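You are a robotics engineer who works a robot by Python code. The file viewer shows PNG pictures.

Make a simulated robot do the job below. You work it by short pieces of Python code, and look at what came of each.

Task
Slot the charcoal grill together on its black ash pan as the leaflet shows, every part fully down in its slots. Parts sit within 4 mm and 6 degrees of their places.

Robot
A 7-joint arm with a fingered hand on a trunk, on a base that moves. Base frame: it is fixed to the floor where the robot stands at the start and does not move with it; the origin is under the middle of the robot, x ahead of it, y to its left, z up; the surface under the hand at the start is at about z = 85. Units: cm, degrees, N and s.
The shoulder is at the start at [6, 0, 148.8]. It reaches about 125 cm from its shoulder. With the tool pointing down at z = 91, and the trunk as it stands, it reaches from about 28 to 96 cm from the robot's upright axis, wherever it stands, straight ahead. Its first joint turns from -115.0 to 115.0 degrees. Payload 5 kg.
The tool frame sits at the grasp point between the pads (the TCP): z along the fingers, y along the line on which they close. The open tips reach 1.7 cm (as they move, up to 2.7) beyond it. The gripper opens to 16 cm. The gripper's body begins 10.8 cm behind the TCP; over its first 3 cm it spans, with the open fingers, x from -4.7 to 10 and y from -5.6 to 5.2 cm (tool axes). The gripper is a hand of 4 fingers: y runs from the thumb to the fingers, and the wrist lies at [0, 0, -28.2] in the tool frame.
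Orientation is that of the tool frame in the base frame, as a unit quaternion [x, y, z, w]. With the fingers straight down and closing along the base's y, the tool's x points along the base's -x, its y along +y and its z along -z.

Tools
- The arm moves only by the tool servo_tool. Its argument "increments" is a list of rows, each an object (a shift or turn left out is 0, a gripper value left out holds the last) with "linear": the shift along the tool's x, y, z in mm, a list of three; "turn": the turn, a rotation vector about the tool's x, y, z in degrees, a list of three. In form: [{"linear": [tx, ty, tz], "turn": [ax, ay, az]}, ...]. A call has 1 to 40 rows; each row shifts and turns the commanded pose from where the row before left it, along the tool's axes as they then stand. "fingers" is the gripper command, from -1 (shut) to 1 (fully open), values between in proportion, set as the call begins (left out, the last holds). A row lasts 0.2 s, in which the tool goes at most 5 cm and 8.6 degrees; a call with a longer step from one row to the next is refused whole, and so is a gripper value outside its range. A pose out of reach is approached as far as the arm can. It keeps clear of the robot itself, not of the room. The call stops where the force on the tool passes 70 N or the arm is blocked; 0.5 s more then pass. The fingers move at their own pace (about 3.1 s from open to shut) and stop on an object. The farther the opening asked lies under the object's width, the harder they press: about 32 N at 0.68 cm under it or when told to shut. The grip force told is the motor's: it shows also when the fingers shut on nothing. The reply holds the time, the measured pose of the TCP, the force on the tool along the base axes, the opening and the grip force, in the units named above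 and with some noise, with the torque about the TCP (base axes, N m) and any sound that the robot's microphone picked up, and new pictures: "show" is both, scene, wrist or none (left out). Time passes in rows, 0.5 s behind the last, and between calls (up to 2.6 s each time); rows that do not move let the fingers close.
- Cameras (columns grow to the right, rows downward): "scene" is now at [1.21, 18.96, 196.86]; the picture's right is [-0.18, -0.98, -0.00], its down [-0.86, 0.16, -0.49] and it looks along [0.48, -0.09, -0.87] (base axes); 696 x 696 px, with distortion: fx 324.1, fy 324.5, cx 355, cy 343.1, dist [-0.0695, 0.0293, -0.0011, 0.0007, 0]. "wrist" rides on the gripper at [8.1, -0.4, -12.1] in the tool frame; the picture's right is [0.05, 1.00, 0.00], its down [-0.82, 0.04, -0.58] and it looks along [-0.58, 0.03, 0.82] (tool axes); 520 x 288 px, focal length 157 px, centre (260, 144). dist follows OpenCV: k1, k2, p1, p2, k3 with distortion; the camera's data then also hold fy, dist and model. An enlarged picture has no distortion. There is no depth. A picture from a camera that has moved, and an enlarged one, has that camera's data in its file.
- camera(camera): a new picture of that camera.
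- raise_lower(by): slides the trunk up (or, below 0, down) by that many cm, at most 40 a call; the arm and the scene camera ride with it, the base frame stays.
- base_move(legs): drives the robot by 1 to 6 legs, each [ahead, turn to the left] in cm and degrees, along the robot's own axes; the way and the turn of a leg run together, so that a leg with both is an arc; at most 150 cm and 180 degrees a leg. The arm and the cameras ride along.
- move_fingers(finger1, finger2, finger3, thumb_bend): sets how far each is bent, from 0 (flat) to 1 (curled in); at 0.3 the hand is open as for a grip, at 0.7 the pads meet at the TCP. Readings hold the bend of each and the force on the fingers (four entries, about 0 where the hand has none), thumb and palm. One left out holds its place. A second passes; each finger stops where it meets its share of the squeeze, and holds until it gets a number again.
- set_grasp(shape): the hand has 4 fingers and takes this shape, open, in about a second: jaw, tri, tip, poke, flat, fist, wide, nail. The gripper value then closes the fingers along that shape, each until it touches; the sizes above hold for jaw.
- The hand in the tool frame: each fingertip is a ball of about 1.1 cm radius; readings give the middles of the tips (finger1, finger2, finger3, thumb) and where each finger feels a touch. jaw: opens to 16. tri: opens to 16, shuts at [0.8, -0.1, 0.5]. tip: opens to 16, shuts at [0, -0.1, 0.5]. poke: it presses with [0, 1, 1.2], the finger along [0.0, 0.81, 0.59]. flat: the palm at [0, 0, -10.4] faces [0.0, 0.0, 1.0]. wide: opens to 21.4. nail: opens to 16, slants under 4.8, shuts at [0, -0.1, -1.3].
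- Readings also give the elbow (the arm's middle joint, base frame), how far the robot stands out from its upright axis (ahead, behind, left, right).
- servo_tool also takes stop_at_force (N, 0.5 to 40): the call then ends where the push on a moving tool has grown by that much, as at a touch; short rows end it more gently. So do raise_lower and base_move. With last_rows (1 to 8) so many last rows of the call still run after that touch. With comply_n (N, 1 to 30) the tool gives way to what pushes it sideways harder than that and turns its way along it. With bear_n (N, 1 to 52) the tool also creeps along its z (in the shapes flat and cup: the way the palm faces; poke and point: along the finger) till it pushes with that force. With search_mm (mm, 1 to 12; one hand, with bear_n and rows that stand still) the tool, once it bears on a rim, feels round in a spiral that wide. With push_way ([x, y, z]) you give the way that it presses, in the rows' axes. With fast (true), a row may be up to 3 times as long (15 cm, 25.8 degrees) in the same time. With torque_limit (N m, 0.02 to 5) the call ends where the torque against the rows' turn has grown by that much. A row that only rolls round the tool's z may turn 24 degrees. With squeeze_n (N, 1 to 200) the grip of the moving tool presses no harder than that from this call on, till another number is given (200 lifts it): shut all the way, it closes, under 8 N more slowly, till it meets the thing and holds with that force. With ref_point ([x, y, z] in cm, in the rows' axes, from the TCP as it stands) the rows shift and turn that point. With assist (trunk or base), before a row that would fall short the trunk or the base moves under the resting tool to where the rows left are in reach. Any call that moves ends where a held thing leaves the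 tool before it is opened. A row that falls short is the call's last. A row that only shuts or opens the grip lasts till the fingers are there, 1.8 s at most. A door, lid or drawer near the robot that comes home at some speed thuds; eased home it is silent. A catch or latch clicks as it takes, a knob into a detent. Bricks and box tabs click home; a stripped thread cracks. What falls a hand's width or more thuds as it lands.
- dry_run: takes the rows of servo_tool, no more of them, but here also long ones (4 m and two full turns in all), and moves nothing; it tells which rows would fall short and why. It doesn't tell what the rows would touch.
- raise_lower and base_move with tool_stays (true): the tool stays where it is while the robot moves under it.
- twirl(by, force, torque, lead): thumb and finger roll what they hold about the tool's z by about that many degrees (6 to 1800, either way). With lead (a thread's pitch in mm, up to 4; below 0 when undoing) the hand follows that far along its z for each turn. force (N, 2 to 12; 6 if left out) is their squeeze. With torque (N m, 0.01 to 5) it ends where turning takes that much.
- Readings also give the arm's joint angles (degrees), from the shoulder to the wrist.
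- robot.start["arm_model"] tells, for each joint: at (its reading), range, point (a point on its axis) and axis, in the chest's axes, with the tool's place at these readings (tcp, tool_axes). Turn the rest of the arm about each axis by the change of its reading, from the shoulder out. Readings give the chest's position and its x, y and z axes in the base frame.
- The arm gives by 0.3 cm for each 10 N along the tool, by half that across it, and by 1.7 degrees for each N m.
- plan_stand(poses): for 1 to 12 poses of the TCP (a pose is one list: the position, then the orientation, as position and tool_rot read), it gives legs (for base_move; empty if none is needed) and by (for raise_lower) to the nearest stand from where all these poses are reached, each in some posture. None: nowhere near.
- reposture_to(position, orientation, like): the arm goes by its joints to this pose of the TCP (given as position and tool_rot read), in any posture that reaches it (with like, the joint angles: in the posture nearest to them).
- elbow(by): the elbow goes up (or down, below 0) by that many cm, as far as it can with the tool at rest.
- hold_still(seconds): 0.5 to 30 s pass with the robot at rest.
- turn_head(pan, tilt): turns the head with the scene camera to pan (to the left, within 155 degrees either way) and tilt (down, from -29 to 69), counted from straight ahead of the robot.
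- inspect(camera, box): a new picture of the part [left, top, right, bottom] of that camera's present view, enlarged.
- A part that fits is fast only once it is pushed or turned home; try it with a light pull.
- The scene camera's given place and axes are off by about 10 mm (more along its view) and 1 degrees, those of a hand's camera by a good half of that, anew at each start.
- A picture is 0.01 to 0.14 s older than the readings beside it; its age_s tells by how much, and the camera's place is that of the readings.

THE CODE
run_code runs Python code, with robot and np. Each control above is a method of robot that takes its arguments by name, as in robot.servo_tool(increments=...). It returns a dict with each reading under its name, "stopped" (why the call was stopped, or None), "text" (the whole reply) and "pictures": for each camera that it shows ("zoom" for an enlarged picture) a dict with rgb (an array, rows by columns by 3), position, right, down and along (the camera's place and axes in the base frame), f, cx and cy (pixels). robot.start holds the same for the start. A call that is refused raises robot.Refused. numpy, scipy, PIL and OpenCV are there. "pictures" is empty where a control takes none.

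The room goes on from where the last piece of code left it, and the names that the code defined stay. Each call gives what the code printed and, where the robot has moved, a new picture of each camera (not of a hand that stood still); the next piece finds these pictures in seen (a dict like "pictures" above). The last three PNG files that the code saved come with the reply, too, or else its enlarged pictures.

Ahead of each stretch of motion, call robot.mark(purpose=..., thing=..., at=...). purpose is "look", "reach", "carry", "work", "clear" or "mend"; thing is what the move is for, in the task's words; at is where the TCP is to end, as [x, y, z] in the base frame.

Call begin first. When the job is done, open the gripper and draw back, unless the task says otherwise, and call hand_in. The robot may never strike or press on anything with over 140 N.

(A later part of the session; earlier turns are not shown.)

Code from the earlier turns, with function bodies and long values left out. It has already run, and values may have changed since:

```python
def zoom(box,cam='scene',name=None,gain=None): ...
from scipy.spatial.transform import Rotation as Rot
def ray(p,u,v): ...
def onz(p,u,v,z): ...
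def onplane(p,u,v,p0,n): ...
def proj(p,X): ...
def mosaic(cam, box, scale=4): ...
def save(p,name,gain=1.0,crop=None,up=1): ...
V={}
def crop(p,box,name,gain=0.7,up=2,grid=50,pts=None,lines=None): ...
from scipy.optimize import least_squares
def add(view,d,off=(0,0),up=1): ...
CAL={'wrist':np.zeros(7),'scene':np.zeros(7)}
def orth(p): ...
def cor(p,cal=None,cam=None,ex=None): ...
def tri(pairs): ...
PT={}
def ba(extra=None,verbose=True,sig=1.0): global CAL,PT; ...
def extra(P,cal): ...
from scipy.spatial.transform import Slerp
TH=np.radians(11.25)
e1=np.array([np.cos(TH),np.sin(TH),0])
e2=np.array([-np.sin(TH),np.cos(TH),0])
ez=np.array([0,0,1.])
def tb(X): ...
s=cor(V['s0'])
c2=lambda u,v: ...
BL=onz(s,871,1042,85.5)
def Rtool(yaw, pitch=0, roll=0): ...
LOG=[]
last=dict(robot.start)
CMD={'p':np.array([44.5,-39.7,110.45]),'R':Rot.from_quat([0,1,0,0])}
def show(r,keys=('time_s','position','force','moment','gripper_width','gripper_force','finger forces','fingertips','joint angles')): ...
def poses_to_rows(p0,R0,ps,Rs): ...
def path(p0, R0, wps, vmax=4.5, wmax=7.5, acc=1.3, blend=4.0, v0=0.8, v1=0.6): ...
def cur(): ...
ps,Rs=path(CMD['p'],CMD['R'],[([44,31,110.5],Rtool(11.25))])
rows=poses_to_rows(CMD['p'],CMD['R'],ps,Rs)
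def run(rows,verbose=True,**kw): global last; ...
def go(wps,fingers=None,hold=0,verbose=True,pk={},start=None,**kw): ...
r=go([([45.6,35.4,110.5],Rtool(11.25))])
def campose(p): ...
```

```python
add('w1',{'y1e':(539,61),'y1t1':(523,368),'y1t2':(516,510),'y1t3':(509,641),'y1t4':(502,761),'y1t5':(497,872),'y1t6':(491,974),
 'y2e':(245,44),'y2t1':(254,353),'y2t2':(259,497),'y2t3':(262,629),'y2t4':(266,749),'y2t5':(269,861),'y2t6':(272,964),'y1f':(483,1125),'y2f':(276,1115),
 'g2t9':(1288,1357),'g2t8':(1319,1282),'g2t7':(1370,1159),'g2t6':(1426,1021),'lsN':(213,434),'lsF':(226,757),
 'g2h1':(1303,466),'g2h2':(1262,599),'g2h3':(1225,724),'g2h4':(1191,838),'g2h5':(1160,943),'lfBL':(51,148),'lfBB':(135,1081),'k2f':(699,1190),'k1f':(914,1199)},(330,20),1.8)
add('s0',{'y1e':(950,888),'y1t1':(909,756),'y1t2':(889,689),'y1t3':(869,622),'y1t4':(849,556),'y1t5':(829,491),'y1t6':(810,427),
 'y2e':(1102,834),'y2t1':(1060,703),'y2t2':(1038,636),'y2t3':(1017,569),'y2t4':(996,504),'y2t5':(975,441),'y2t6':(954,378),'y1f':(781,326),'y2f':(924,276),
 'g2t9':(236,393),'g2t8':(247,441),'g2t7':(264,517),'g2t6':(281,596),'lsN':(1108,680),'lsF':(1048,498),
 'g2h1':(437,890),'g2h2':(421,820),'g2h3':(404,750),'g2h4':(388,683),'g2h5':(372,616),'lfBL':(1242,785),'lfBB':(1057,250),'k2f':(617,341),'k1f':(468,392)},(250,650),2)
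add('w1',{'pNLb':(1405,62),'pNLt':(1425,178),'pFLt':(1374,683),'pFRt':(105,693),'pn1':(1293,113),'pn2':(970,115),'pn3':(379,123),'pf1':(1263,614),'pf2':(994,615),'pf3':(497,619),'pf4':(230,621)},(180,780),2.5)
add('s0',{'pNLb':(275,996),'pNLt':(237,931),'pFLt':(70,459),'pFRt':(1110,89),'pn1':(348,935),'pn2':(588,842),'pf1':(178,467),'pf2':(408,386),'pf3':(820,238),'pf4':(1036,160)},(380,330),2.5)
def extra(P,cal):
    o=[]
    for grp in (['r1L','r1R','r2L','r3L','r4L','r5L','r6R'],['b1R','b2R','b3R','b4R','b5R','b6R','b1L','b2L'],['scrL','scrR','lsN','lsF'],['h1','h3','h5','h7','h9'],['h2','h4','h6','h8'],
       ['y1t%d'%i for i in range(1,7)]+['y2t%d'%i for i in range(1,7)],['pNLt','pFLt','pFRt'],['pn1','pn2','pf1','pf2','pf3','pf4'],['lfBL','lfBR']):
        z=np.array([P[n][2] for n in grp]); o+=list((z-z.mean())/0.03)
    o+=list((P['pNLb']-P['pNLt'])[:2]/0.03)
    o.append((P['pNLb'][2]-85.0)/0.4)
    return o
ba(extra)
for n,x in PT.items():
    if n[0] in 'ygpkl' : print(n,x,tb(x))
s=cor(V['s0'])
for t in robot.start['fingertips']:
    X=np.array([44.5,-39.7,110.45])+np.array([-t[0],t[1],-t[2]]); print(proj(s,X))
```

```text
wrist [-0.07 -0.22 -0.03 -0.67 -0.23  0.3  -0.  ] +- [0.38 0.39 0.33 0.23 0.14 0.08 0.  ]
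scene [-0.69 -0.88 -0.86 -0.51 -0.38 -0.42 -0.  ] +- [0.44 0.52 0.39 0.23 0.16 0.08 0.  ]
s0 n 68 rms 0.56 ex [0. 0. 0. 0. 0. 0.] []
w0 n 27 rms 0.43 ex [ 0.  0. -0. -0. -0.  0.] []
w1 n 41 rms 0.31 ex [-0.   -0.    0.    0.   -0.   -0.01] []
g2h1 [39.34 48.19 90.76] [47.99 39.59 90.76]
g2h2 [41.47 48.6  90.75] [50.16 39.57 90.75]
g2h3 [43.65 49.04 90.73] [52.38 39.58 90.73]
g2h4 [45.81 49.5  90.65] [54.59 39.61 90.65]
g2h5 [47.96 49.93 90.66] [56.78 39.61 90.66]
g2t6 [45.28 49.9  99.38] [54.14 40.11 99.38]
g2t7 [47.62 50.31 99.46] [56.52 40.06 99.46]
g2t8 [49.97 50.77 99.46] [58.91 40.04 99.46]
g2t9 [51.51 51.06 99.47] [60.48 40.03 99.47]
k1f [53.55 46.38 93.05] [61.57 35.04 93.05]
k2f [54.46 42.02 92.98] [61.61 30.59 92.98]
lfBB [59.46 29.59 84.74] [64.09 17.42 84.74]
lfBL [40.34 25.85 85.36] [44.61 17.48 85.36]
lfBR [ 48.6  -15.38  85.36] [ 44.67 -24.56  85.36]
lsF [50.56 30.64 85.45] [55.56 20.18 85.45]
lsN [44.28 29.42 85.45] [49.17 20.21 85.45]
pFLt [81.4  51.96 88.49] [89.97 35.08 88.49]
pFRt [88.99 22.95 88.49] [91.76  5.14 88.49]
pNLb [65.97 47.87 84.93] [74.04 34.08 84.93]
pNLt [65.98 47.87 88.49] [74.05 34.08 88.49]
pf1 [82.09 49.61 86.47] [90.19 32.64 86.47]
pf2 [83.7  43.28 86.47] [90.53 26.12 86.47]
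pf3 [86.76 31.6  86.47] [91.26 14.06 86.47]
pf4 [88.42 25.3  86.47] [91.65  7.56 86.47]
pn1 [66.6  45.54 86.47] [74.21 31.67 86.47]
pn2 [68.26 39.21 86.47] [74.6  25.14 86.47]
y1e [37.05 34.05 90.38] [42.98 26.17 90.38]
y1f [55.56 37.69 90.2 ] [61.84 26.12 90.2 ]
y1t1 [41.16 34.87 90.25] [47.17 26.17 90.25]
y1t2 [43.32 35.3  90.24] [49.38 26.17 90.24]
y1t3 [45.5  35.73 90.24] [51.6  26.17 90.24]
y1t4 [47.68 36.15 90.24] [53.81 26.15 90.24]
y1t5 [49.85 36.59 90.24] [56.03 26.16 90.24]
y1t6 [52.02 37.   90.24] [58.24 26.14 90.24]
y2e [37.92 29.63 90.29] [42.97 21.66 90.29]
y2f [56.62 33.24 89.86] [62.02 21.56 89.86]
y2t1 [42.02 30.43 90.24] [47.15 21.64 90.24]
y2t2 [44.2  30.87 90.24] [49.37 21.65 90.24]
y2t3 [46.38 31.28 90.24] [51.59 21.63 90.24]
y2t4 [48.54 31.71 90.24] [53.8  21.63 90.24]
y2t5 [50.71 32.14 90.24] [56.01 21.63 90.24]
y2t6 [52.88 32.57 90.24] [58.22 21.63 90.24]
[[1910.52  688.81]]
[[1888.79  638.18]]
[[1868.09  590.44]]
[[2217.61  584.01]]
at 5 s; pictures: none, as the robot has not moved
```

```python
V['w1b']=mosaic('wrist',[110,80,450,260],4)
MOUNT_p=np.array([8.2,-0.48,-12.08]); MOUNT_R=Rot.from_matrix(np.array([[0.0522, 0.9986, -0.002], [-0.8148, 0.0415, -0.5783], [-0.5774, 0.0318, 0.8158]]).T)
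def tcp_of(p):
    c,Rc=campose(p); R=Rc*MOUNT_R.inv(); return c-R.apply(MOUNT_p),R
def circle3(p,C,r,n=48):
    o=np.array(p['position']); d=C-o; L=np.linalg.norm(d); d/=L
    a=np.cross(d,[0.3,0.2,1]); a/=np.linalg.norm(a); b=np.cross(d,a); t=np.linspace(0,2*np.pi,n)
    rr=r*np.sqrt(1-(r/L)**2); c=C-d*r*r/L
    return proj(p,c+rr*(np.outer(np.cos(t),a)+np.outer(np.sin(t),b)))
w=cor(V['w1b']); p_,R_=tcp_of(V['w1b']); print(p_,(R_*Rot.from_quat([0,1,0,0]).inv()).as_euler('ZYX',degrees=True))
tips=np.array([[3,9.0,0.63],[0,9.0,0.63],[-3,9.0,0.63],[0,-9.2,0.41]])
crop(w,[0,0,1360,720],'c1.png',up=1.2,gain=0.45,lines=[circle3(w,p_+R_.apply(t),1.1) for t in tips])
V['s1']=mosaic('scene',[222,300,338,416],6)
s=cor(V['s1']); crop(s,[0,0,696,696],'c2.png',up=2,gain=0.55,lines=[circle3(s,p_+R_.apply(t),1.1) for t in tips])
s=cor(V['s0']); p0_,R0_=tcp_of(V['w0']); crop(s,[1800,480,2100,740],'c3.png',up=4,gain=0.55,lines=[circle3(s,p0_+R0_.apply(t),1.1) for t in tips])
print(p0_,V['s1']['position'],V['s0']['position'])
```

```text
[ 45.58  35.52 110.64] [11.2   0.14 -0.23]
[ 44.58 -39.68 110.44] [  1.23  19.02 196.93] [  1.21  18.96 196.86]
at 5 s; pictures: c1.png, c2.png, c3.png
```

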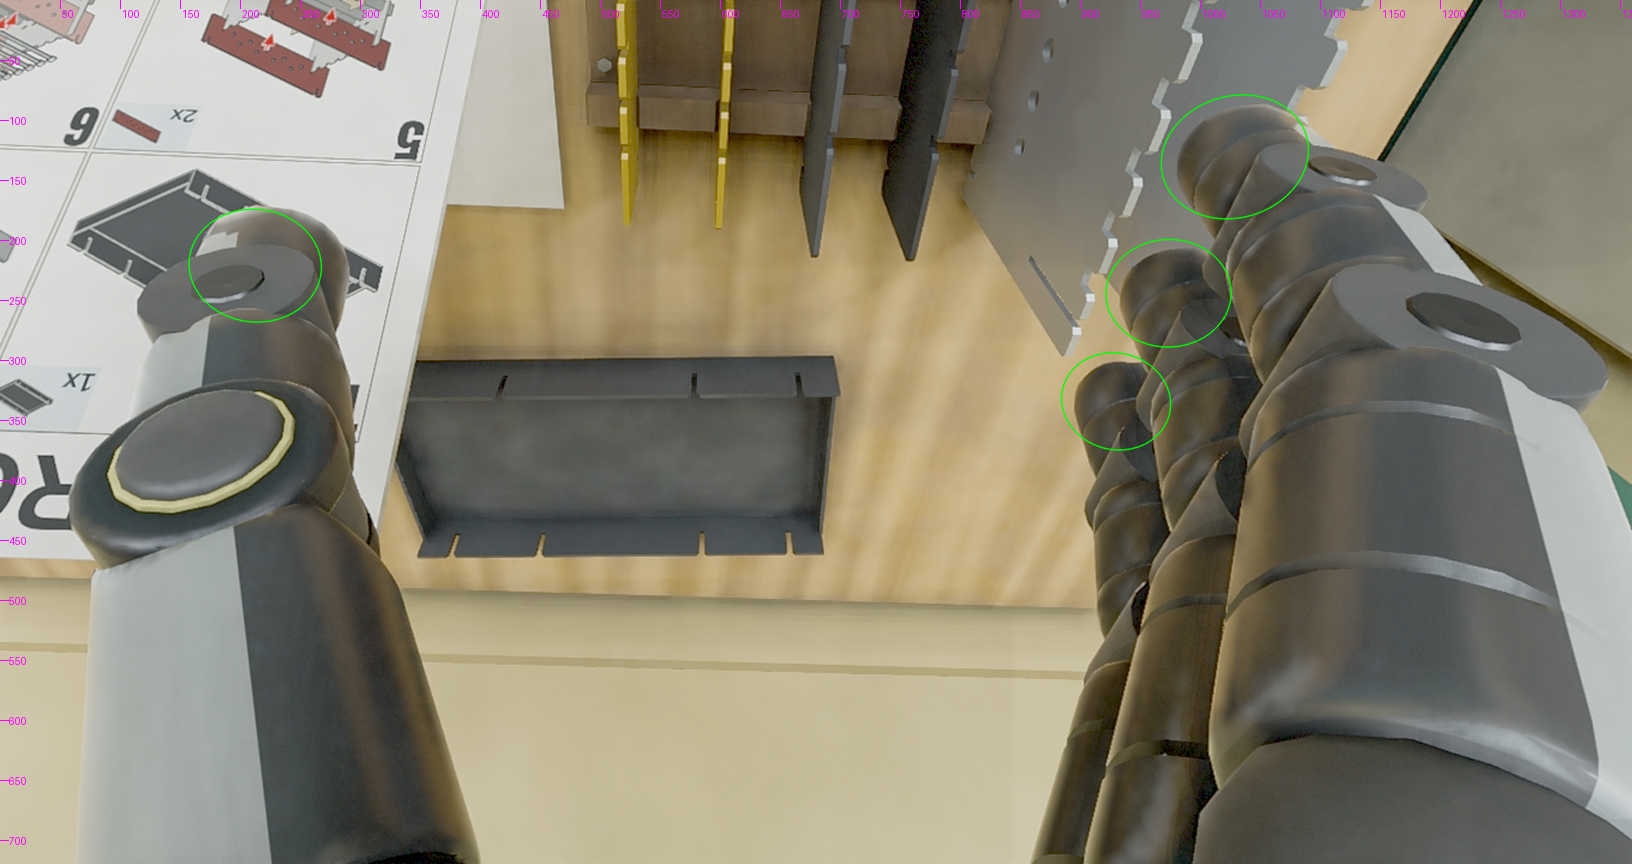

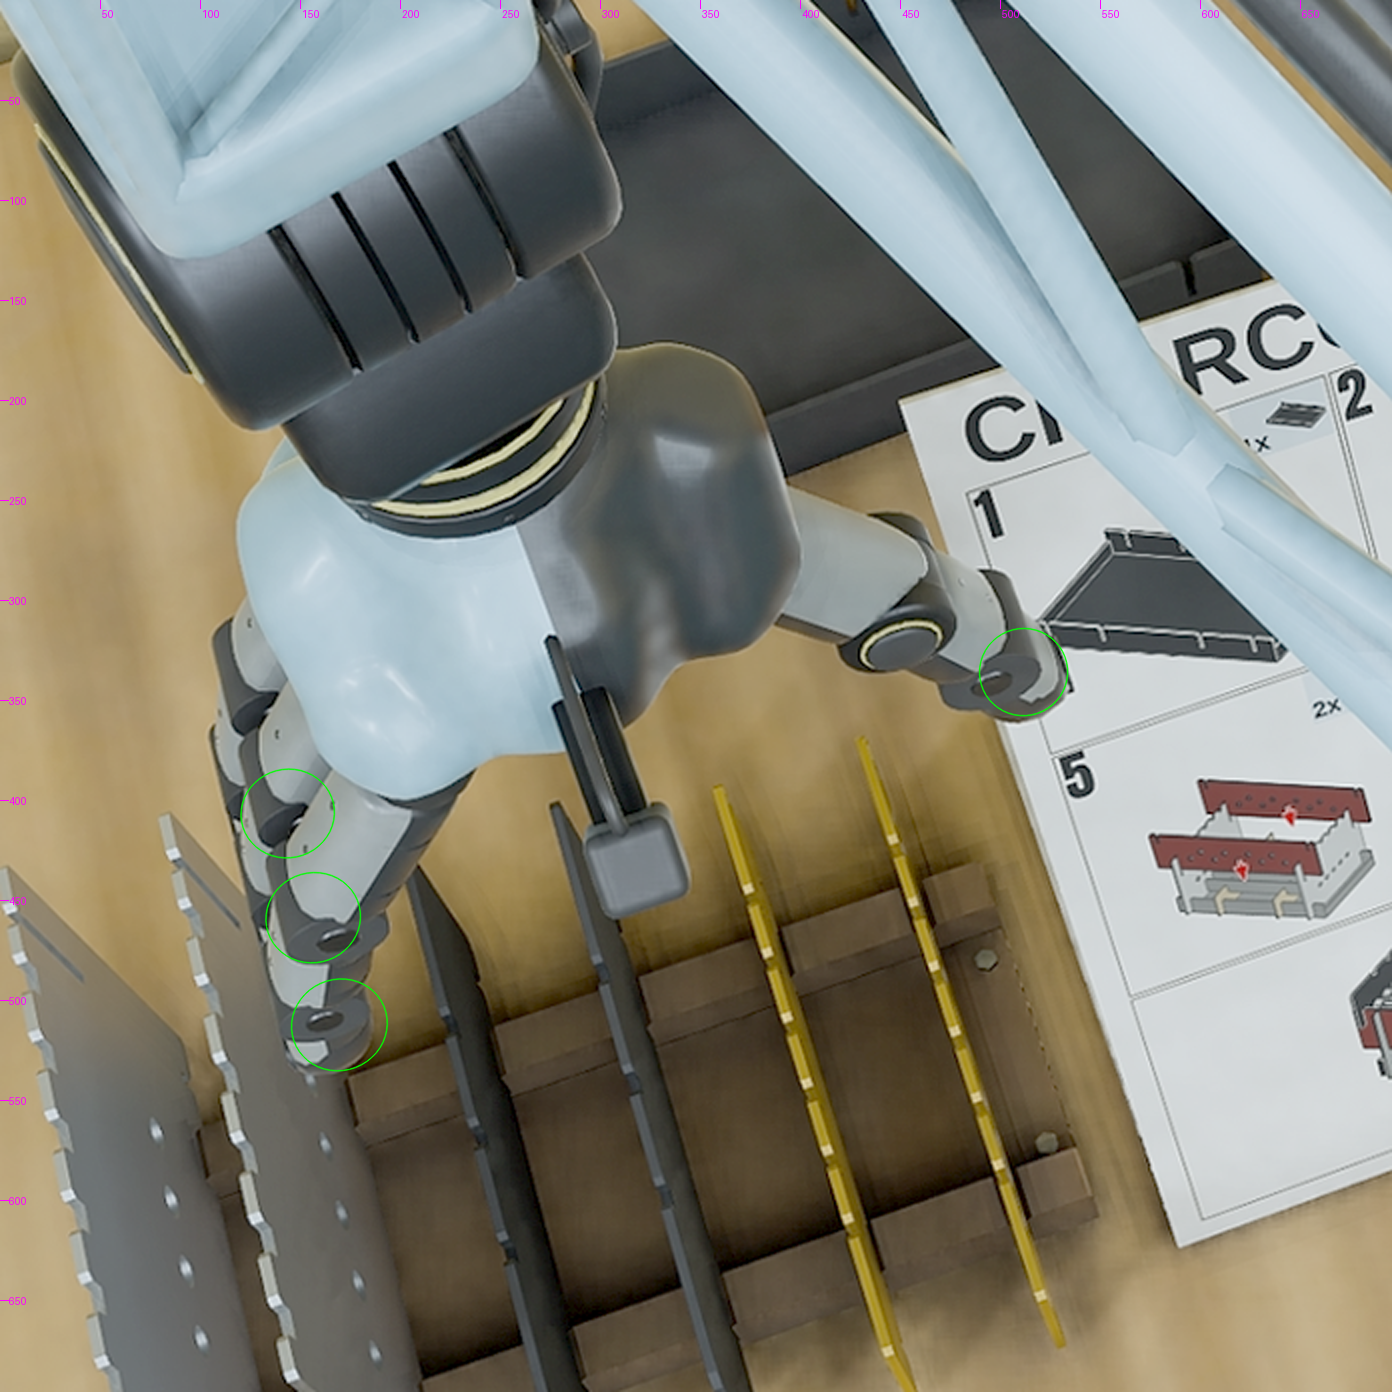

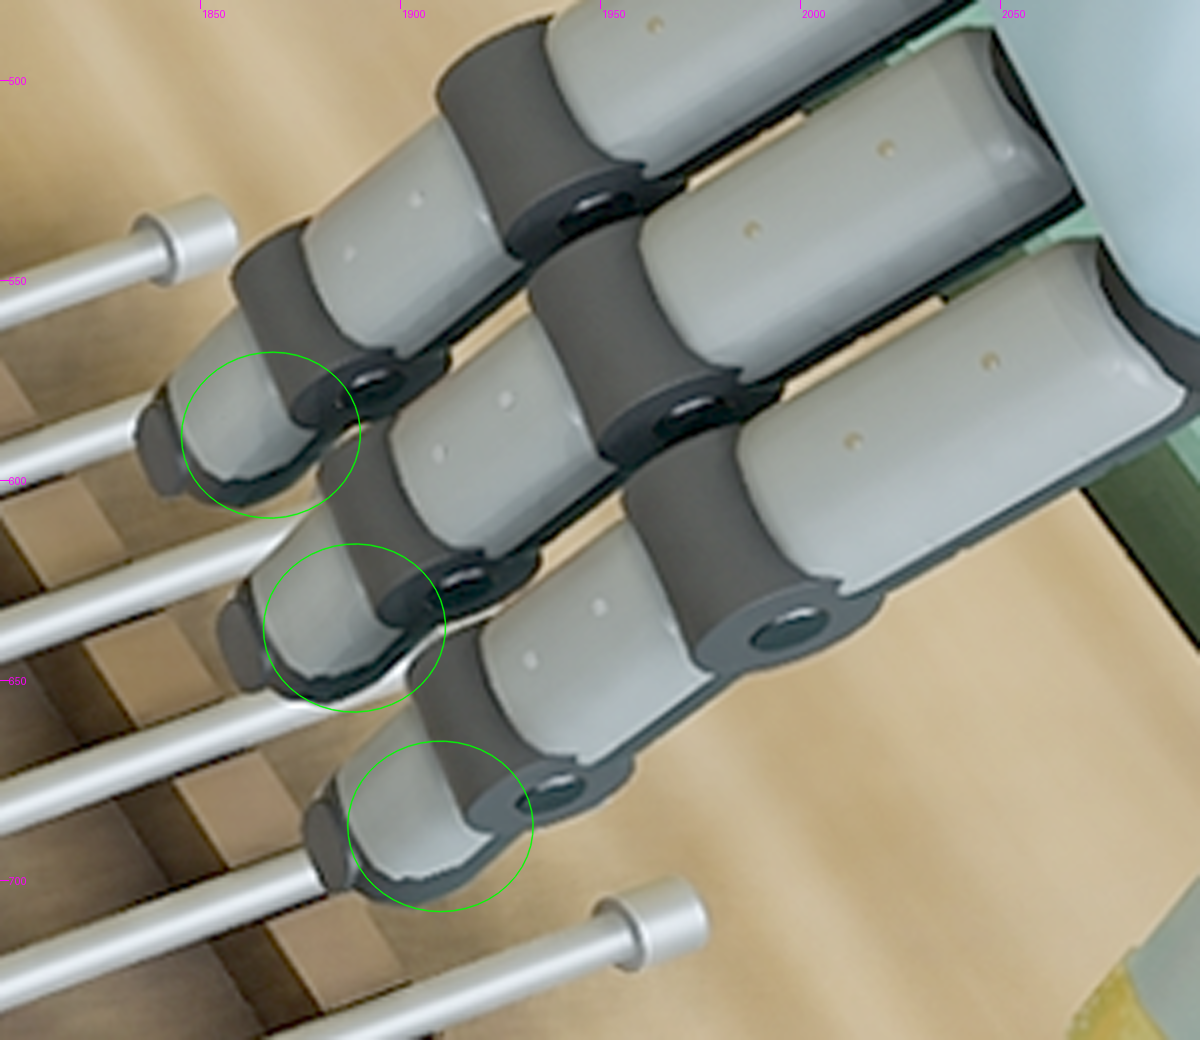

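```python
from scipy.ndimage import map_coordinates, gaussian_filter
def snap(p,uv,n,rng=5,sg=0.8,sign=0):
    # refine an edge point along the normal n (pixels); returns point, strength
    key='_g'
    if key not in p: p[key]=gaussian_filter((p['rgb']/255.)**0.6,(sg,sg,0))
    g=p[key]; n=np.array(n,float); n/=np.linalg.norm(n); tt=np.array([-n[1],n[0]])
    s=np.arange(-rng,rng+.01,0.25); prof=0
    for k in (-1.5,0,1.5):
        q=np.array(uv)+np.outer(s,n)+k*tt-0.5
        prof=prof+np.stack([map_coordinates(g[...,c],[q[:,1],q[:,0]],order=1,mode='nearest') for c in range(3)],1)/3
    dg=np.gradient(prof,0.25,axis=0); m=np.linalg.norm(dg,axis=1)
    if sign: m=m*(np.sign(dg.sum(1))==sign)
    m2=gaussian_filter(m,1.5); i=int(np.argmax(m2))
    return np.array(uv)+s[i]*n,m2[i]
BALL=[]
def addball(view,ti,pts,centre,off=(0,0),up=1,tips_=None):
    T=(tips if tips_ is None else tips_)[ti]; c=np.array(off)+np.array(centre)/up; out=[]
    for q in pts:
        q=np.array(off)+np.array(q)/up; q2,st=snap(V[view],q,q-c,rng=3); BALL.append((view,ti,np.array(T),q2)); out.append(q2)
    return out
pp=[]
pp+=addball('w1b',0,[(1178,165),(1185,143),(1200,124),(1225,108),(1255,104),(1280,108)],(1245,165),up=1.2)
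pp+=addball('w1b',1,[(1121,292),(1128,272),(1145,256),(1170,249)],(1178,300),up=1.2)
pp+=addball('w1b',2,[(1075,403),(1080,383),(1095,368),(1115,362)],(1125,405),up=1.2)
pp+=addball('w1b',3,[(348,268),(340,242),(320,220),(290,208),(260,207),(230,214),(208,232)],(275,270),up=1.2)
def ballres(cal,rad):
    o=[]
    cams={v:(cor(V[v],cal,ex=np.zeros(6)),tcp_of(V[v])) for v in {b[0] for b in BALL}}
    for v,ti,T,q in BALL:
        w,(p_,R_)=cams[v]; oo,d=ray(w,*q); C=p_+R_.apply(T)-oo
        o.append(np.linalg.norm(C-d*(C@d))-rad[int(ti==3)])
    return np.array(o)
def f(x):
    c=CAL['wrist'].copy(); c[:3]=x[:3]
    return np.concatenate([ballres({'wrist':c},x[3:5])/0.02,x[:3]/0.5,(x[3:5]-1.1)/0.2])
so=least_squares(f,[0,0,0,1.1,1.1]); print(so.x,np.sqrt(np.diag(np.linalg.inv(so.jac.T@so.jac))),np.abs(so.fun[:-5]).max()*0.02)
c=CAL['wrist'].copy(); c[:3]=so.x[:3]; w=cor(V['w1b'],{'wrist':c}); p_,R_=tcp_of(V['w1b'])
print('camera in tool',R_.inv().apply(w['position']-p_))
crop(w,[100,40,1200,400],'c1.png',up=1.4,gain=0.45,pts=pp,lines=[circle3(w,p_+R_.apply(t),so.x[3+(i==3)]) for i,t in enumerate(tips)])
```

```text
[-0.34 -0.37 -0.08  1.07  1.33] [0.01 0.02 0.02 0.02 0.01] 0.029092843957379655
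camera in tool [  8.53  -0.84 -11.93]
at 5 s; pictures: c1.png
```

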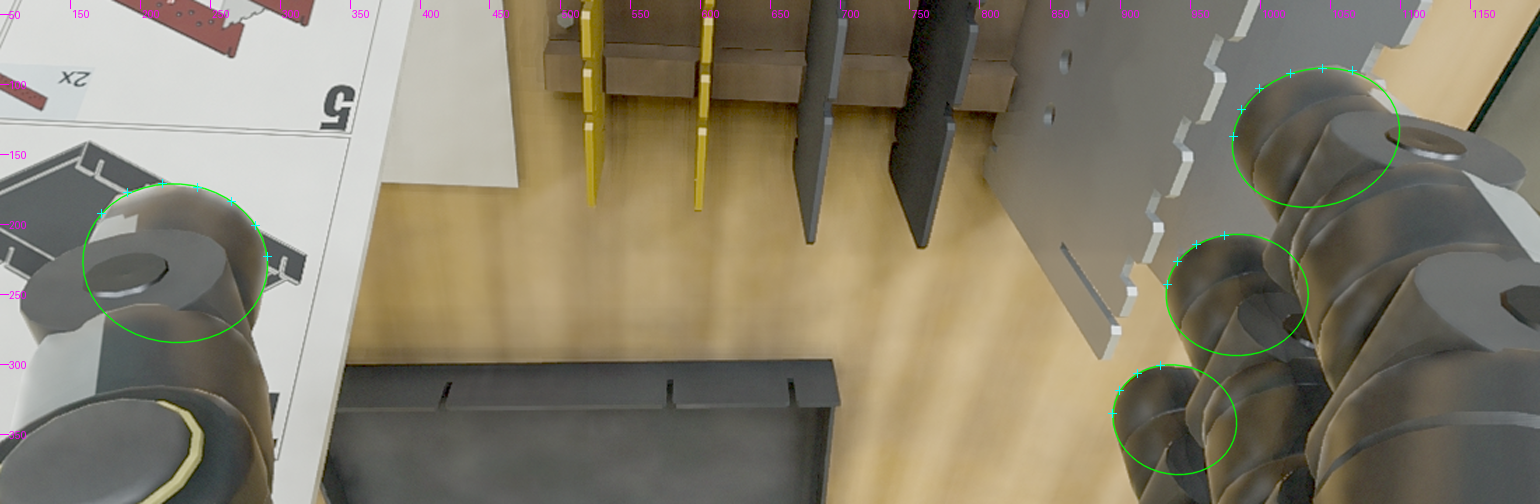

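```python
extra0=extra
def extra(P,cal):
    return list(extra0(P,cal))+list(ballres(cal,[1.08,1.32])/0.03)
ba(extra)
for n in ['y1e','y1f','y1t1','y1t3','y1t4','y1t6','y2t3','y2t4','pNLb','pNLt','pn1','pn2','pf2','pf3','lfBL','k2f','lsN']: print(n,PT[n],tb(PT[n]))
def frame(pts):
    pts=np.array(pts); c=pts.mean(0); d=pts[-1]-pts[0]; return c,np.degrees(np.arctan2(d[1],d[0]))
c,yaw=frame([PT['y1t%d'%i] for i in range(1,7)])
print(c,yaw)
# tooth chamfers lie 0.3 cm behind the notch centres
Y1c=c-0.3*np.array([np.cos(np.radians(yaw)),np.sin(np.radians(yaw)),0]); print(Y1c,(PT['y1e']+PT['y1f'])/2)
```

```text
wrist [-0.34 -0.37 -0.07 -0.62 -0.27  0.29 -0.  ] +- [0.05 0.05 0.04 0.19 0.13 0.05 0.  ]
scene [-0.37 -0.87 -0.8  -0.54 -0.36 -0.4  -0.  ] +- [0.29 0.36 0.28 0.2  0.14 0.06 0.  ]
s0 n 68 rms 0.57 ex [0. 0. 0. 0. 0. 0.] []
w0 n 27 rms 0.43 ex [ 0.01  0.    0.    0.   -0.01 -0.  ] []
w1 n 41 rms 0.32 ex [-0.01 -0.   -0.    0.    0.   -0.01] []
y1e [36.95 33.72 90.33] [42.82 25.87 90.33]
y1f [55.45 37.35 90.15] [61.67 25.81 90.15]
y1t1 [41.06 34.54 90.18] [47.01 25.87 90.18]
y1t3 [45.4  35.4  90.17] [51.43 25.86 90.17]
y1t4 [47.58 35.81 90.17] [53.65 25.84 90.17]
y1t6 [51.92 36.67 90.17] [58.07 25.83 90.17]
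y2t3 [46.28 30.95 90.17] [51.43 21.32 90.17]
y2t4 [48.44 31.38 90.17] [53.63 21.32 90.17]
pNLb [65.86 47.52 84.88] [73.86 33.76 84.88]
pNLt [65.86 47.52 88.43] [73.86 33.76 88.43]
pn1 [66.48 45.19 86.41] [74.02 31.35 86.41]
pn2 [68.14 38.87 86.41] [74.42 24.82 86.41]
pf2 [83.56 42.92 86.41] [90.33 25.8  86.41]
pf3 [86.63 31.24 86.41] [91.06 13.74 86.41]
lfBL [40.23 25.51 85.3 ] [44.44 17.17 85.3 ]
k2f [54.32 41.67 92.98] [61.41 30.27 92.98]
lsN [44.17 29.08 85.4 ] [49.   19.91 85.4 ]
[46.49 35.61 90.17] 11.070496926817729
[46.19 35.55 90.17] [46.2  35.54 90.24]
at 5 s; pictures: none, as the robot has not moved
```

```python
def shot(name,box=[160,20,400,260],scale=6,cam='wrist'):
    V[name]=mosaic(cam,box,scale); V[name]['rd']=LOG[-1][2]; return V[name]
def ypr(R): return (R*Rot.from_quat([0,1,0,0]).inv()).as_euler('ZYX',degrees=True)
def op(w): return w/8-1
robot.mark(purpose='reach',thing='first yellow bearer',at=[46.2,35.5,95.5])
r=go([([46.18,35.45,95.5],Rtool(11.1))],fingers=op(2.4),pk=dict(vmax=1.5,v0=0.5,acc=0.3))
shot('w2',[140,0,400,250],5)
p_,R_=tcp_of(V['w2']); print(p_,ypr(R_))
w=cor(V['w2'])
crop(w,[0,0,1300,1250],'c1.png',up=1,gain=0.55,pts=proj(w,np.array([x for n,x in PT.items() if n[0] in 'ygpkl'])),lines=[circle3(w,p_+R_.apply(t),[1.08,1.32][i==3]) for i,t in enumerate(r['fingertips'])])
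shot('s2',[222,310,338,426],6,'scene'); crop(cor(V['s2']),[0,0,696,696],'c2.png',up=1.5,gain=0.55)
```

```text
stopped: None | ypr [11.14  0.13 -0.1 ] | time_s 7.7 | position [46.2, 35.64, 95.35] | force [0.2, -0.9, -0.7] | moment [-0.04, -0.01, -0.01] | gripper_width 2.18 | gripper_force 0.0 | finger forces [0.1, 0.1, 0.0, 0.0, 0.0, 0.0] | fingertips [[3.0, 1.88, 0.63], [-0.01, 1.93, 0.59], [-2.98, 1.89, 0.62], [-0.08, -2.1, 0.22]] | joint angles [-42.8, 61.2, -1.5, 114.3, 15.4, 4.8, -74.4]
   extra: {"joints allow a turn about the tool's z of": [300.0, -180.0]}
   cmd [46.18 35.45 95.5 ] err [ 0.02  0.19 -0.15] rot err [-0.13  0.1   0.04]
[46.17 35.38 95.44] [11.08  0.14 -0.25]
at 8 s; pictures: scene, wrist, c1.png, c2.png
```

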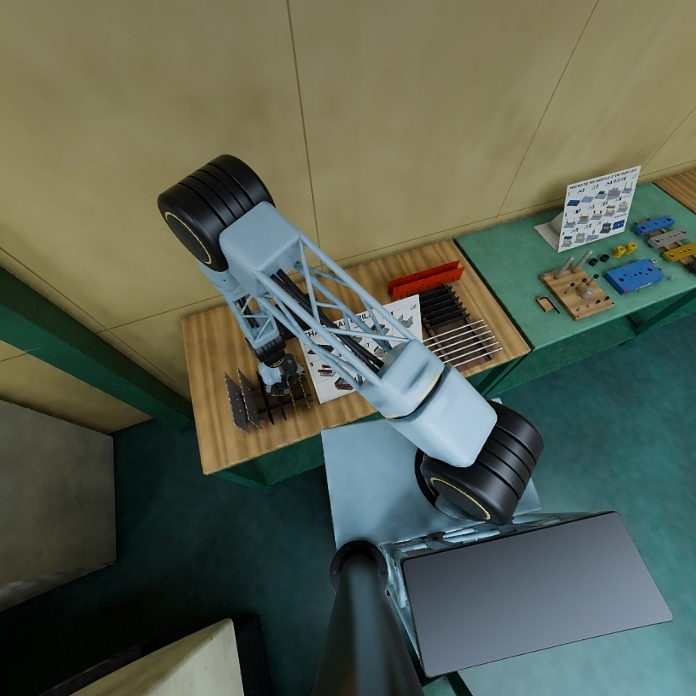

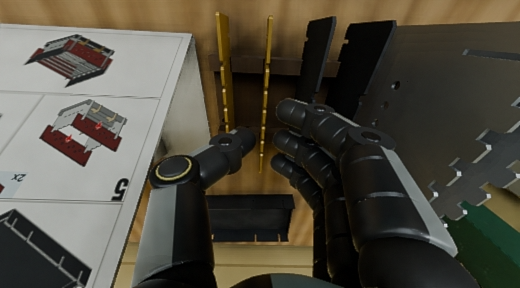

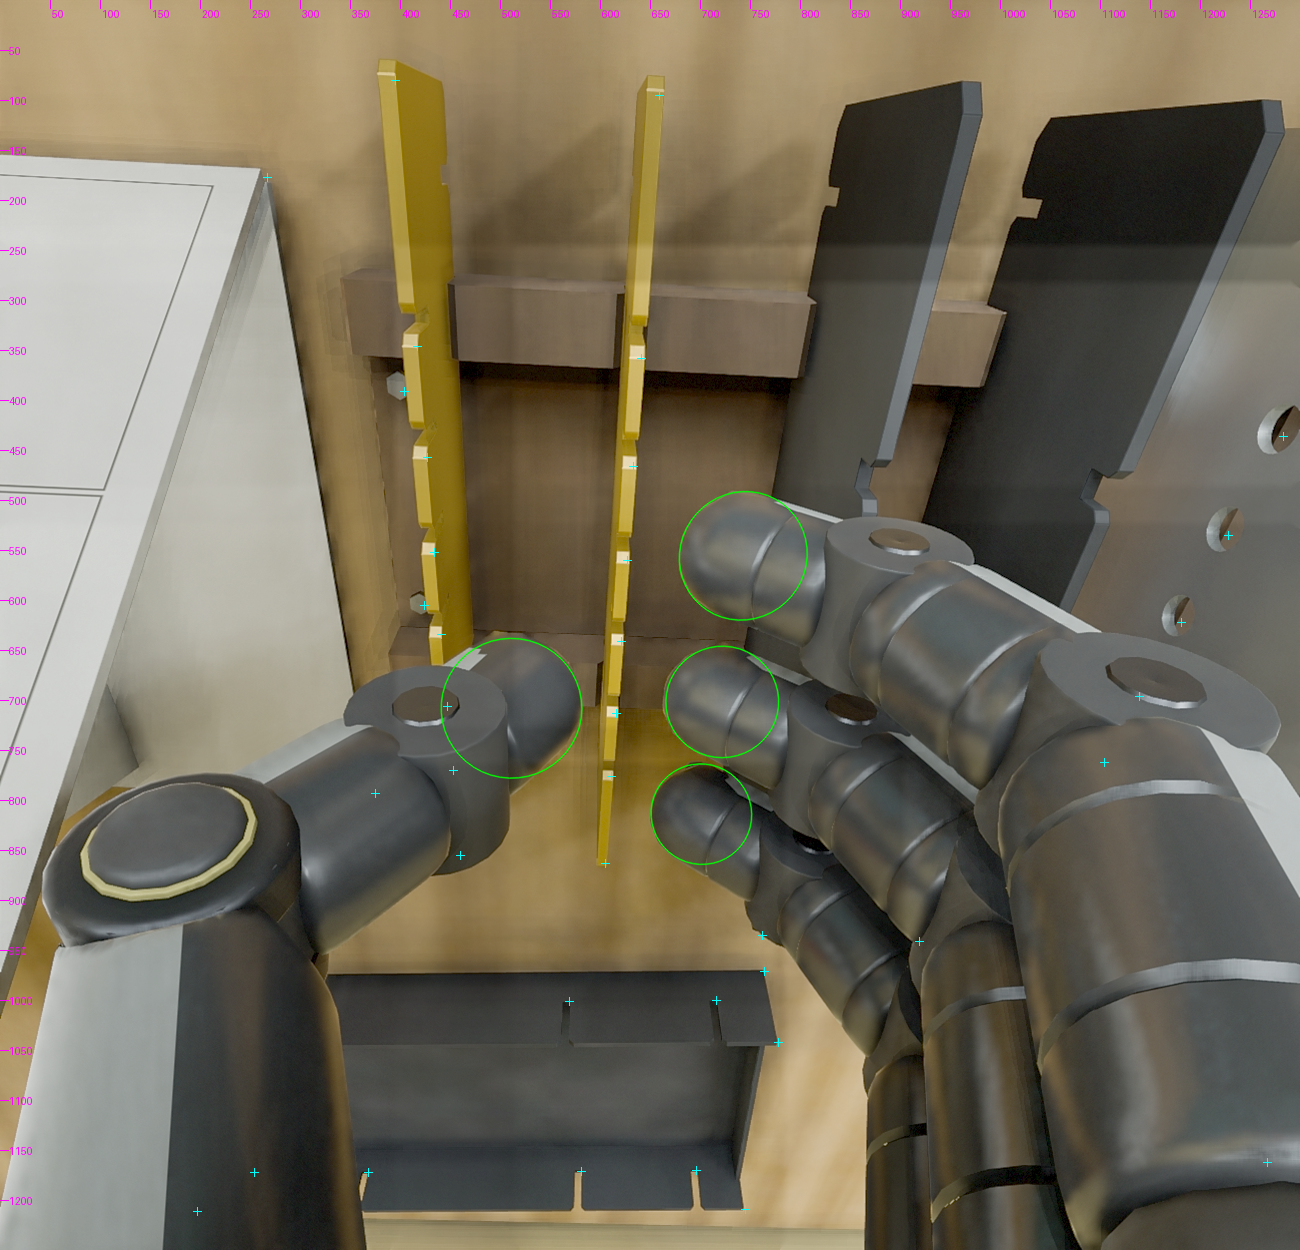

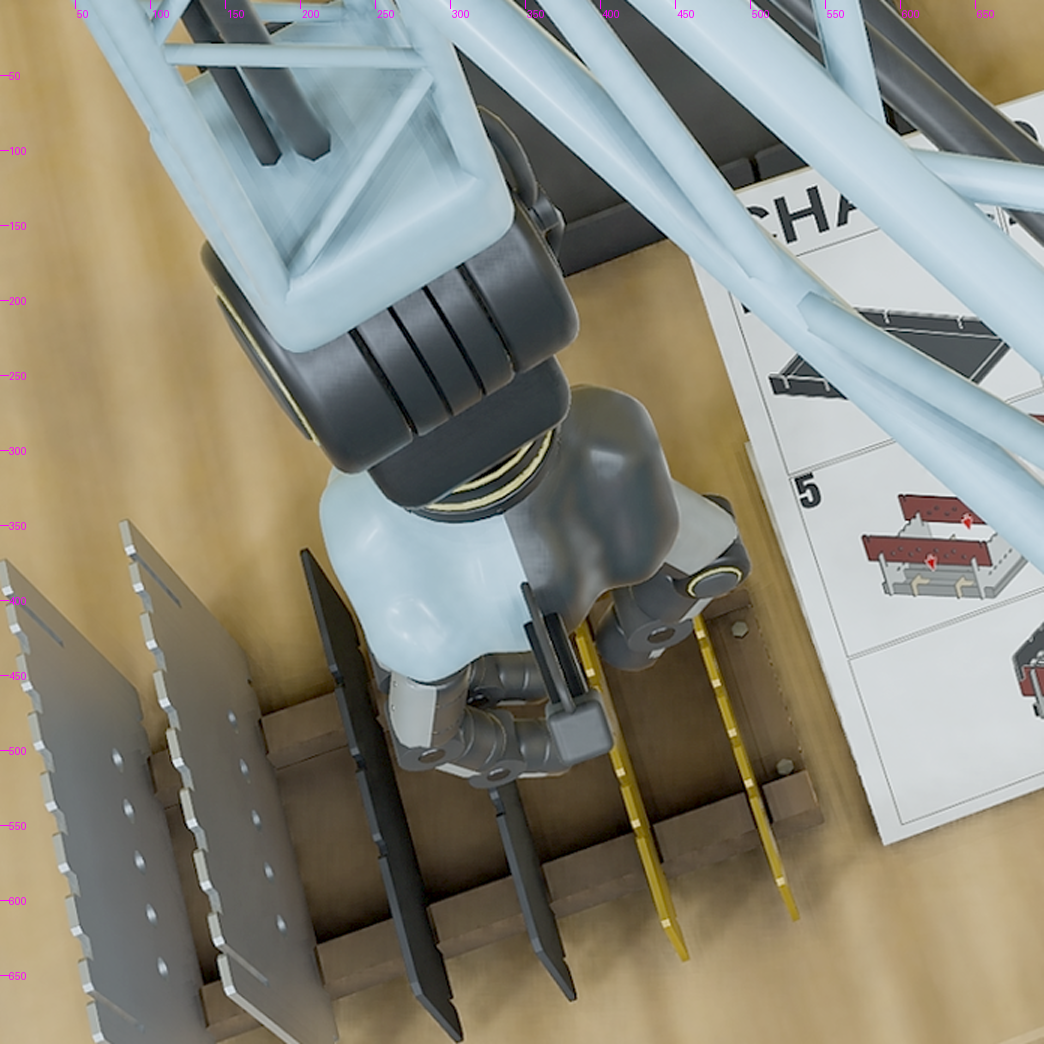

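```python
def intool(view,uv,x=None,y=None,z=None):
    w=cor(V[view],ex=np.zeros(6)); p_,R_=tcp_of(V[view]); o,d=ray(w,*uv); o=R_.inv().apply(o-p_); d=R_.inv().apply(d)
    k,val=(0,x) if x is not None else ((1,y) if y is not None else (2,z))
    return o+d*(val-o[k])/d[k]
print('open 2.2:')
for n,uv,x in [('f1 DIP',(899,541),4.15),('f2 DIP',(851,708),1.15),('f1 DIP rim',(972,556),4.1),('f1 DIP rim',(826,538),4.1),('f1 PIP',(1156,680),4.35),('f1 PIP rim',(1279,725),4.3),('f1 PIP rim',(1040,660),4.3),('th IP',(425,705),1.45),('th IP rim',(345,715),1.4),('th IP rim',(507,710),1.4),('th MCP',(168,840),1.7),('th MCP rim',(43,885),1.5),('th MCP rim',(299,840),1.5)]:
    print(n,intool('w2',uv,x=x))
print('open 16:')
for n,uv,x in [('f1 DIP',(1342,170),4.15),('f1 PIP',(1463,320),4.35),('th IP',(227,281),1.45),('th MCP',(200,450),1.7)]:
    print(n,intool('w1b',np.array(uv)/1.2,x=x))
print(last['bend'])
w=cor(V['w2'])
crop(w,[360,40,760,900],'c1.png',up=1.6,gain=0.6)
```

```text
open 2.2:
f1 DIP [ 4.15  3.72 -1.19]
f2 DIP [ 1.15  3.74 -1.15]
f1 DIP rim [ 4.1   4.69 -1.51]
f1 DIP rim [ 4.1   2.69 -1.07]
f1 PIP [ 4.35  5.14 -5.1 ]
f1 PIP rim [ 4.3   6.   -5.77]
f1 PIP rim [ 4.3   4.12 -4.7 ]
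th IP [ 1.45 -3.23 -1.94]
th IP rim [ 1.4  -4.4  -2.21]
th IP rim [ 1.4  -1.96 -1.92]
th MCP [ 1.7  -5.64 -5.25]
th MCP rim [ 1.5  -6.85 -5.82]
th MCP rim [ 1.5  -4.22 -4.98]
open 16:
f1 DIP [ 4.15  8.4  -1.95]
f1 PIP [ 4.35  6.79 -5.93]
th IP [ 1.45 -8.4  -1.94]
th MCP [ 1.7  -6.65 -5.75]
[0.66, 0.66, 0.66, 0.65]
at 8 s; pictures: c1.png
```

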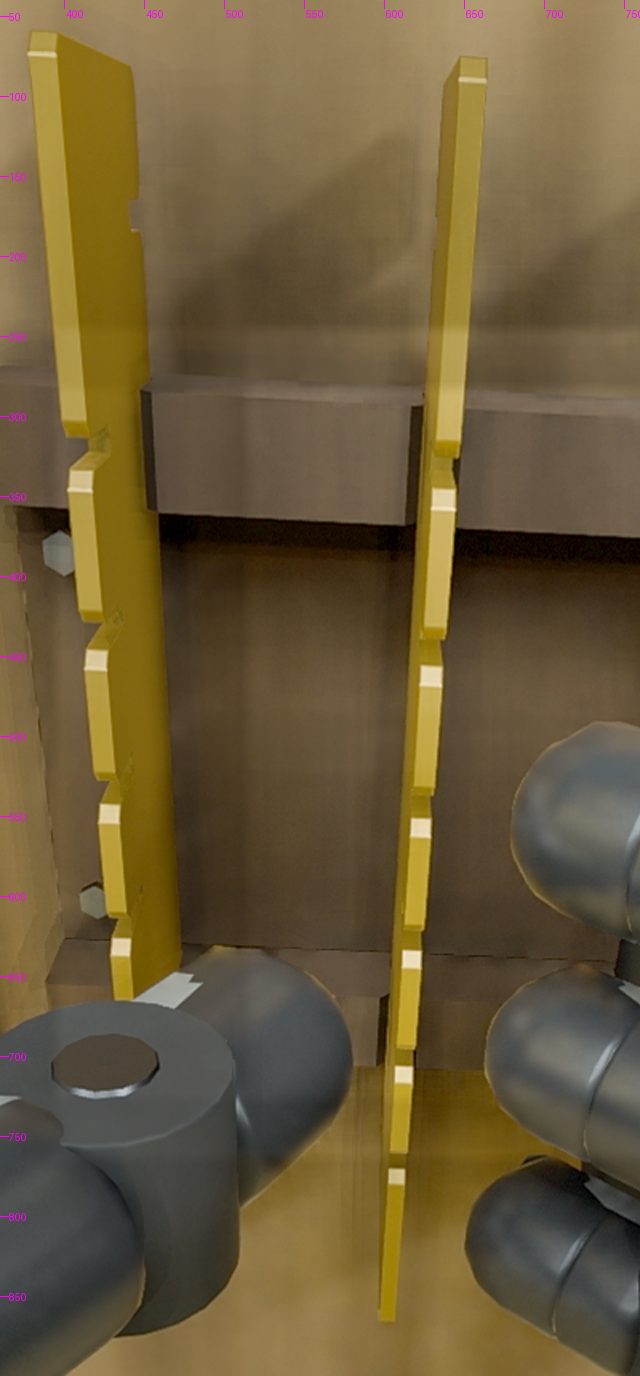

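```python
# planar chain (y,z) of finger and thumb as a function of bend, from two measured states
FK={'f':{0.3:np.array([[3.0,-11.2],[6.79,-5.93],[8.4,-1.95],[9.0,0.62]]),0.66:np.array([[3.0,-11.2],[5.14,-5.1],[3.73,-1.17],[1.9,0.61]])},
    't':{0.3:np.array([[-4.0,-11.2],[-6.65,-5.75],[-8.4,-1.94],[-9.2,0.41]]),0.655:np.array([[-4.0,-11.2],[-5.64,-5.25],[-3.23,-1.94],[-2.1,0.22]])}}
def chain(k,b):
    (b0,A),(b1,B)=sorted(FK[k].items()); t=(b-b0)/(b1-b0)
    a=lambda M:np.arctan2(np.diff(M[:,0]),np.diff(M[:,1])); l=lambda M:np.linalg.norm(np.diff(M,axis=0),axis=1)
    an=a(A)+(a(B)-a(A))*t; L=l(A)+(l(B)-l(A))*np.clip(t,0,1)
    return np.vstack([A[0],A[0]+np.cumsum(np.stack([L*np.sin(an),L*np.cos(an)],1),0)])
for b in (0,0.3,0.5,0.66,0.7,0.75): print(b,chain('f',b)[-1],chain('t',b)[-1])
def bend_for(k,y):
    bs=np.linspace(0.2,0.85,300); ys=np.array([chain(k,b)[-1,0] for b in bs]); return bs[np.argmin(abs(ys-y))]
def handpts(bf,bt,fx=(3,0,-3),n=8):
    P=[];Rr=[]
    for x in fx:
        C=chain('f',bf)
        for i,rr in enumerate((1.2,1.12,1.1)):
            for t in np.linspace(0,1,n): q=C[i]+(C[i+1]-C[i])*t; P.append([x,q[0],q[1]]); Rr.append(rr)
    C=chain('t',bt)
    for i,rr in enumerate((1.45,1.38,1.33)):
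        for t in np.linspace(0,1,n): q=C[i]+(C[i+1]-C[i])*t; P.append([0,q[0],q[1]]); Rr.append(rr)
    for x in (-2.7,0,2.7):
        for y in (-3.4,0,3.4):
            for z in (-12.5,-15): P.append([x,y,z]); Rr.append(2.3)
    P.append([8.5,-0.8,-13]); Rr.append(2.2)
    for z in (-19,-23,-28): P.append([0,0,z]); Rr.append(4.5 if z>-20 else 6)
    return np.array(P),np.array(Rr)
def boxd(X,c,R,h):
    q=np.abs(R.inv().apply(X-c))-h; return np.linalg.norm(np.maximum(q,0),axis=1)+np.minimum(q.max(1),0)
RT=Rot.from_euler('z',11.2,degrees=True)
def tbox(d0,d1,l0,l1,z0,z1): return (RT.apply([(d0+d1)/2,(l0+l1)/2,(z0+z1)/2]),RT,np.array([d1-d0,l1-l0,z1-z0])/2)
sl=np.arctan2(107.5-85.3,61.9-44.4)
LEAF=(RT.apply([44.4+14.4*np.cos(sl)+0.2,-3.8,85.3+14.4*np.sin(sl)-0.2]),RT*Rot.from_euler('y',-sl),np.array([14.6,21.05,0.3]))
OB={'y2':tbox(42.7,61.7,21.17,21.47,85.6,90.35),'y1':tbox(42.7,61.7,25.7,26.0,85.6,90.35),'k2':tbox(42.7,61.7,30.12,30.45,85.6,93.1),'k1':tbox(42.7,61.7,34.6,34.9,85.6,93.1),'g2':tbox(42.7,61.7,39.2,39.9,85.6,99.6),'leaf':LEAF}
def clear(p,R,bf,bt,names,OBs=None,**k):
    P,Rr=handpts(bf,bt,**k); X=p+R.apply(P)
    return {n:round(float((boxd(X,*(OBs or OB)[n])-Rr).min()),2) for n in names}
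def gripat(top_c,R,depth,gf,gt,half=0.15,nrm=None,bf=None,bt=None):
    # pose so that, with gaps gf/gt, the shallower ball centre is 'depth' under the top
    w=gf+gt+2*half
    bf=bf or bend_for('f',1.08+w/2); bt=bt or bend_for('t',-1.32-w/2)
    F=R.apply([0,*chain('f',bf)[-1]]); T=R.apply([0,*chain('t',bt)[-1]])
    n=R.apply([0,1,0]); n[2]=0; n/=np.linalg.norm(n)
    gap=(F-T)@n-2.4-2*half; mid=F@n-1.08-half-gap*gf/(gf+gt)
    a=np.cross(n,ez); p=top_c-n*mid-a*((F+T)/2@a); p[2]=top_c[2]-depth-max(F[2],T[2])
    return p,bf,bt,gap,F[2]-T[2]
print('lean sign',Rtool(11.2,0,10).apply([0,0,-1])@e2,'pitch sign',Rtool(11.2,10,0).apply([0,0,-1])@e1)
for nm,lat,names in (('y1',25.85,['y2','k2','k1','leaf']),('y2',21.32,['y1','k2','leaf'])):
  for off in ((0,) if nm=='y1' else (0,-3,-4.5)):
    for roll in (-25,-15,-8,0,8,15,20,25):
        R=Rtool(11.2,0,roll); p,bf,bt,gap,dz=gripat(RT.apply([52.2+off,lat,90.35]),R,0.5,0.3,0.3)
        print(nm,off,roll,'gap %.2f dz %.2f'%(gap,dz),clear(p,R,bf,bt,names))
```

```text
0 [13.86 -3.4 ] [-13.63  -3.9 ]
0.3 [9.   0.62] [-9.2   0.41]
0.5 [4.95 1.26] [-5.09  1.07]
0.66 [1.9  0.61] [-2.01  0.17]
0.7 [1.2  0.33] [-1.32 -0.22]
0.75 [ 0.38 -0.1 ] [-0.54 -0.81]
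lean sign 0.17364811154660975 pitch sign 0.17364811154660975
y1 0 -25 gap 0.48 dz 1.01 {'y2': -1.18, 'k2': 0.64, 'k1': 5.12, 'leaf': -1.75}
y1 0 -15 gap 0.60 dz 0.44 {'y2': -0.2, 'k2': 0.04, 'k1': 4.48, 'leaf': 0.21}
y1 0 -8 gap 0.63 dz 0.04 {'y2': 0.38, 'k2': -0.39, 'k1': 3.92, 'leaf': 0.85}
y1 0 0 gap 0.61 dz -0.43 {'y2': 0.68, 'k2': -0.99, 'k1': 2.95, 'leaf': 1.56}
y1 0 8 gap 0.51 dz -0.88 {'y2': 0.94, 'k2': -1.19, 'k1': 1.95, 'leaf': 2.39}
y1 0 15 gap 0.38 dz -1.27 {'y2': 1.17, 'k2': -1.28, 'k1': 1.31, 'leaf': 3.19}
y1 0 20 gap 0.26 dz -1.53 {'y2': 1.32, 'k2': -1.17, 'k1': 0.98, 'leaf': 3.8}
y1 0 25 gap 0.11 dz -1.79 {'y2': 1.47, 'k2': -1.1, 'k1': 0.57, 'leaf': 4.43}
y2 0 -25 gap 0.48 dz 1.01 {'y1': 1.36, 'k2': 5.17, 'leaf': -1.76}
y2 0 -15 gap 0.60 dz 0.44 {'y1': 0.98, 'k2': 4.53, 'leaf': -1.54}
y2 0 -8 gap 0.63 dz 0.04 {'y1': 0.71, 'k2': 3.97, 'leaf': -1.61}
y2 0 0 gap 0.61 dz -0.43 {'y1': 0.06, 'k2': 3.0, 'leaf': -1.64}
y2 0 8 gap 0.51 dz -0.88 {'y1': -0.44, 'k2': 1.99, 'leaf': -1.47}
y2 0 15 gap 0.38 dz -1.27 {'y1': -0.82, 'k2': 1.36, 'leaf': -1.03}
y2 0 20 gap 0.26 dz -1.53 {'y1': -1.25, 'k2': 1.03, 'leaf': -0.57}
y2 0 25 gap 0.11 dz -1.79 {'y1': -1.18, 'k2': 0.62, 'leaf': 0.01}
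y2 -3 -25 gap 0.48 dz 1.01 {'y1': 1.36, 'k2': 5.17, 'leaf': -1.64}
y2 -3 -15 gap 0.60 dz 0.44 {'y1': 0.98, 'k2': 4.53, 'leaf': -1.28}
y2 -3 -8 gap 0.63 dz 0.04 {'y1': 0.71, 'k2': 3.97, 'leaf': -0.82}
y2 -3 0 gap 0.61 dz -0.43 {'y1': 0.06, 'k2': 3.0, 'leaf': -0.45}
y2 -3 8 gap 0.51 dz -0.88 {'y1': -0.44, 'k2': 1.99, 'leaf': -0.05}
y2 -3 15 gap 0.38 dz -1.27 {'y1': -0.82, 'k2': 1.36, 'leaf': 0.35}
y2 -3 20 gap 0.26 dz -1.53 {'y1': -1.25, 'k2': 1.03, 'leaf': 0.66}
y2 -3 25 gap 0.11 dz -1.79 {'y1': -1.18, 'k2': 0.62, 'leaf': 0.97}
y2 -4.5 -25 gap 0.48 dz 1.01 {'y1': 1.36, 'k2': 5.17, 'leaf': -0.81}
y2 -4.5 -15 gap 0.60 dz 0.44 {'y1': 0.98, 'k2': 4.53, 'leaf': -0.23}
y2 -4.5 -8 gap 0.63 dz 0.04 {'y1': 0.71, 'k2': 3.97, 'leaf': 0.2}
y2 -4.5 0 gap 0.61 dz -0.43 {'y1': 0.06, 'k2': 3.0, 'leaf': 0.48}
y2 -4.5 8 gap 0.51 dz -0.88 {'y1': -0.44, 'k2': 1.99, 'leaf': 0.74}
y2 -4.5 15 gap 0.38 dz -1.27 {'y1': -0.82, 'k2': 1.36, 'leaf': 0.96}
y2 -4.5 20 gap 0.26 dz -1.53 {'y1': -1.25, 'k2': 1.03, 'leaf': 1.1}
y2 -4.5 25 gap 0.11 dz -1.79 {'y1': -1.18, 'k2': 0.62, 'leaf': 1.22}
at 8 s; pictures: none, as the robot has not moved
```

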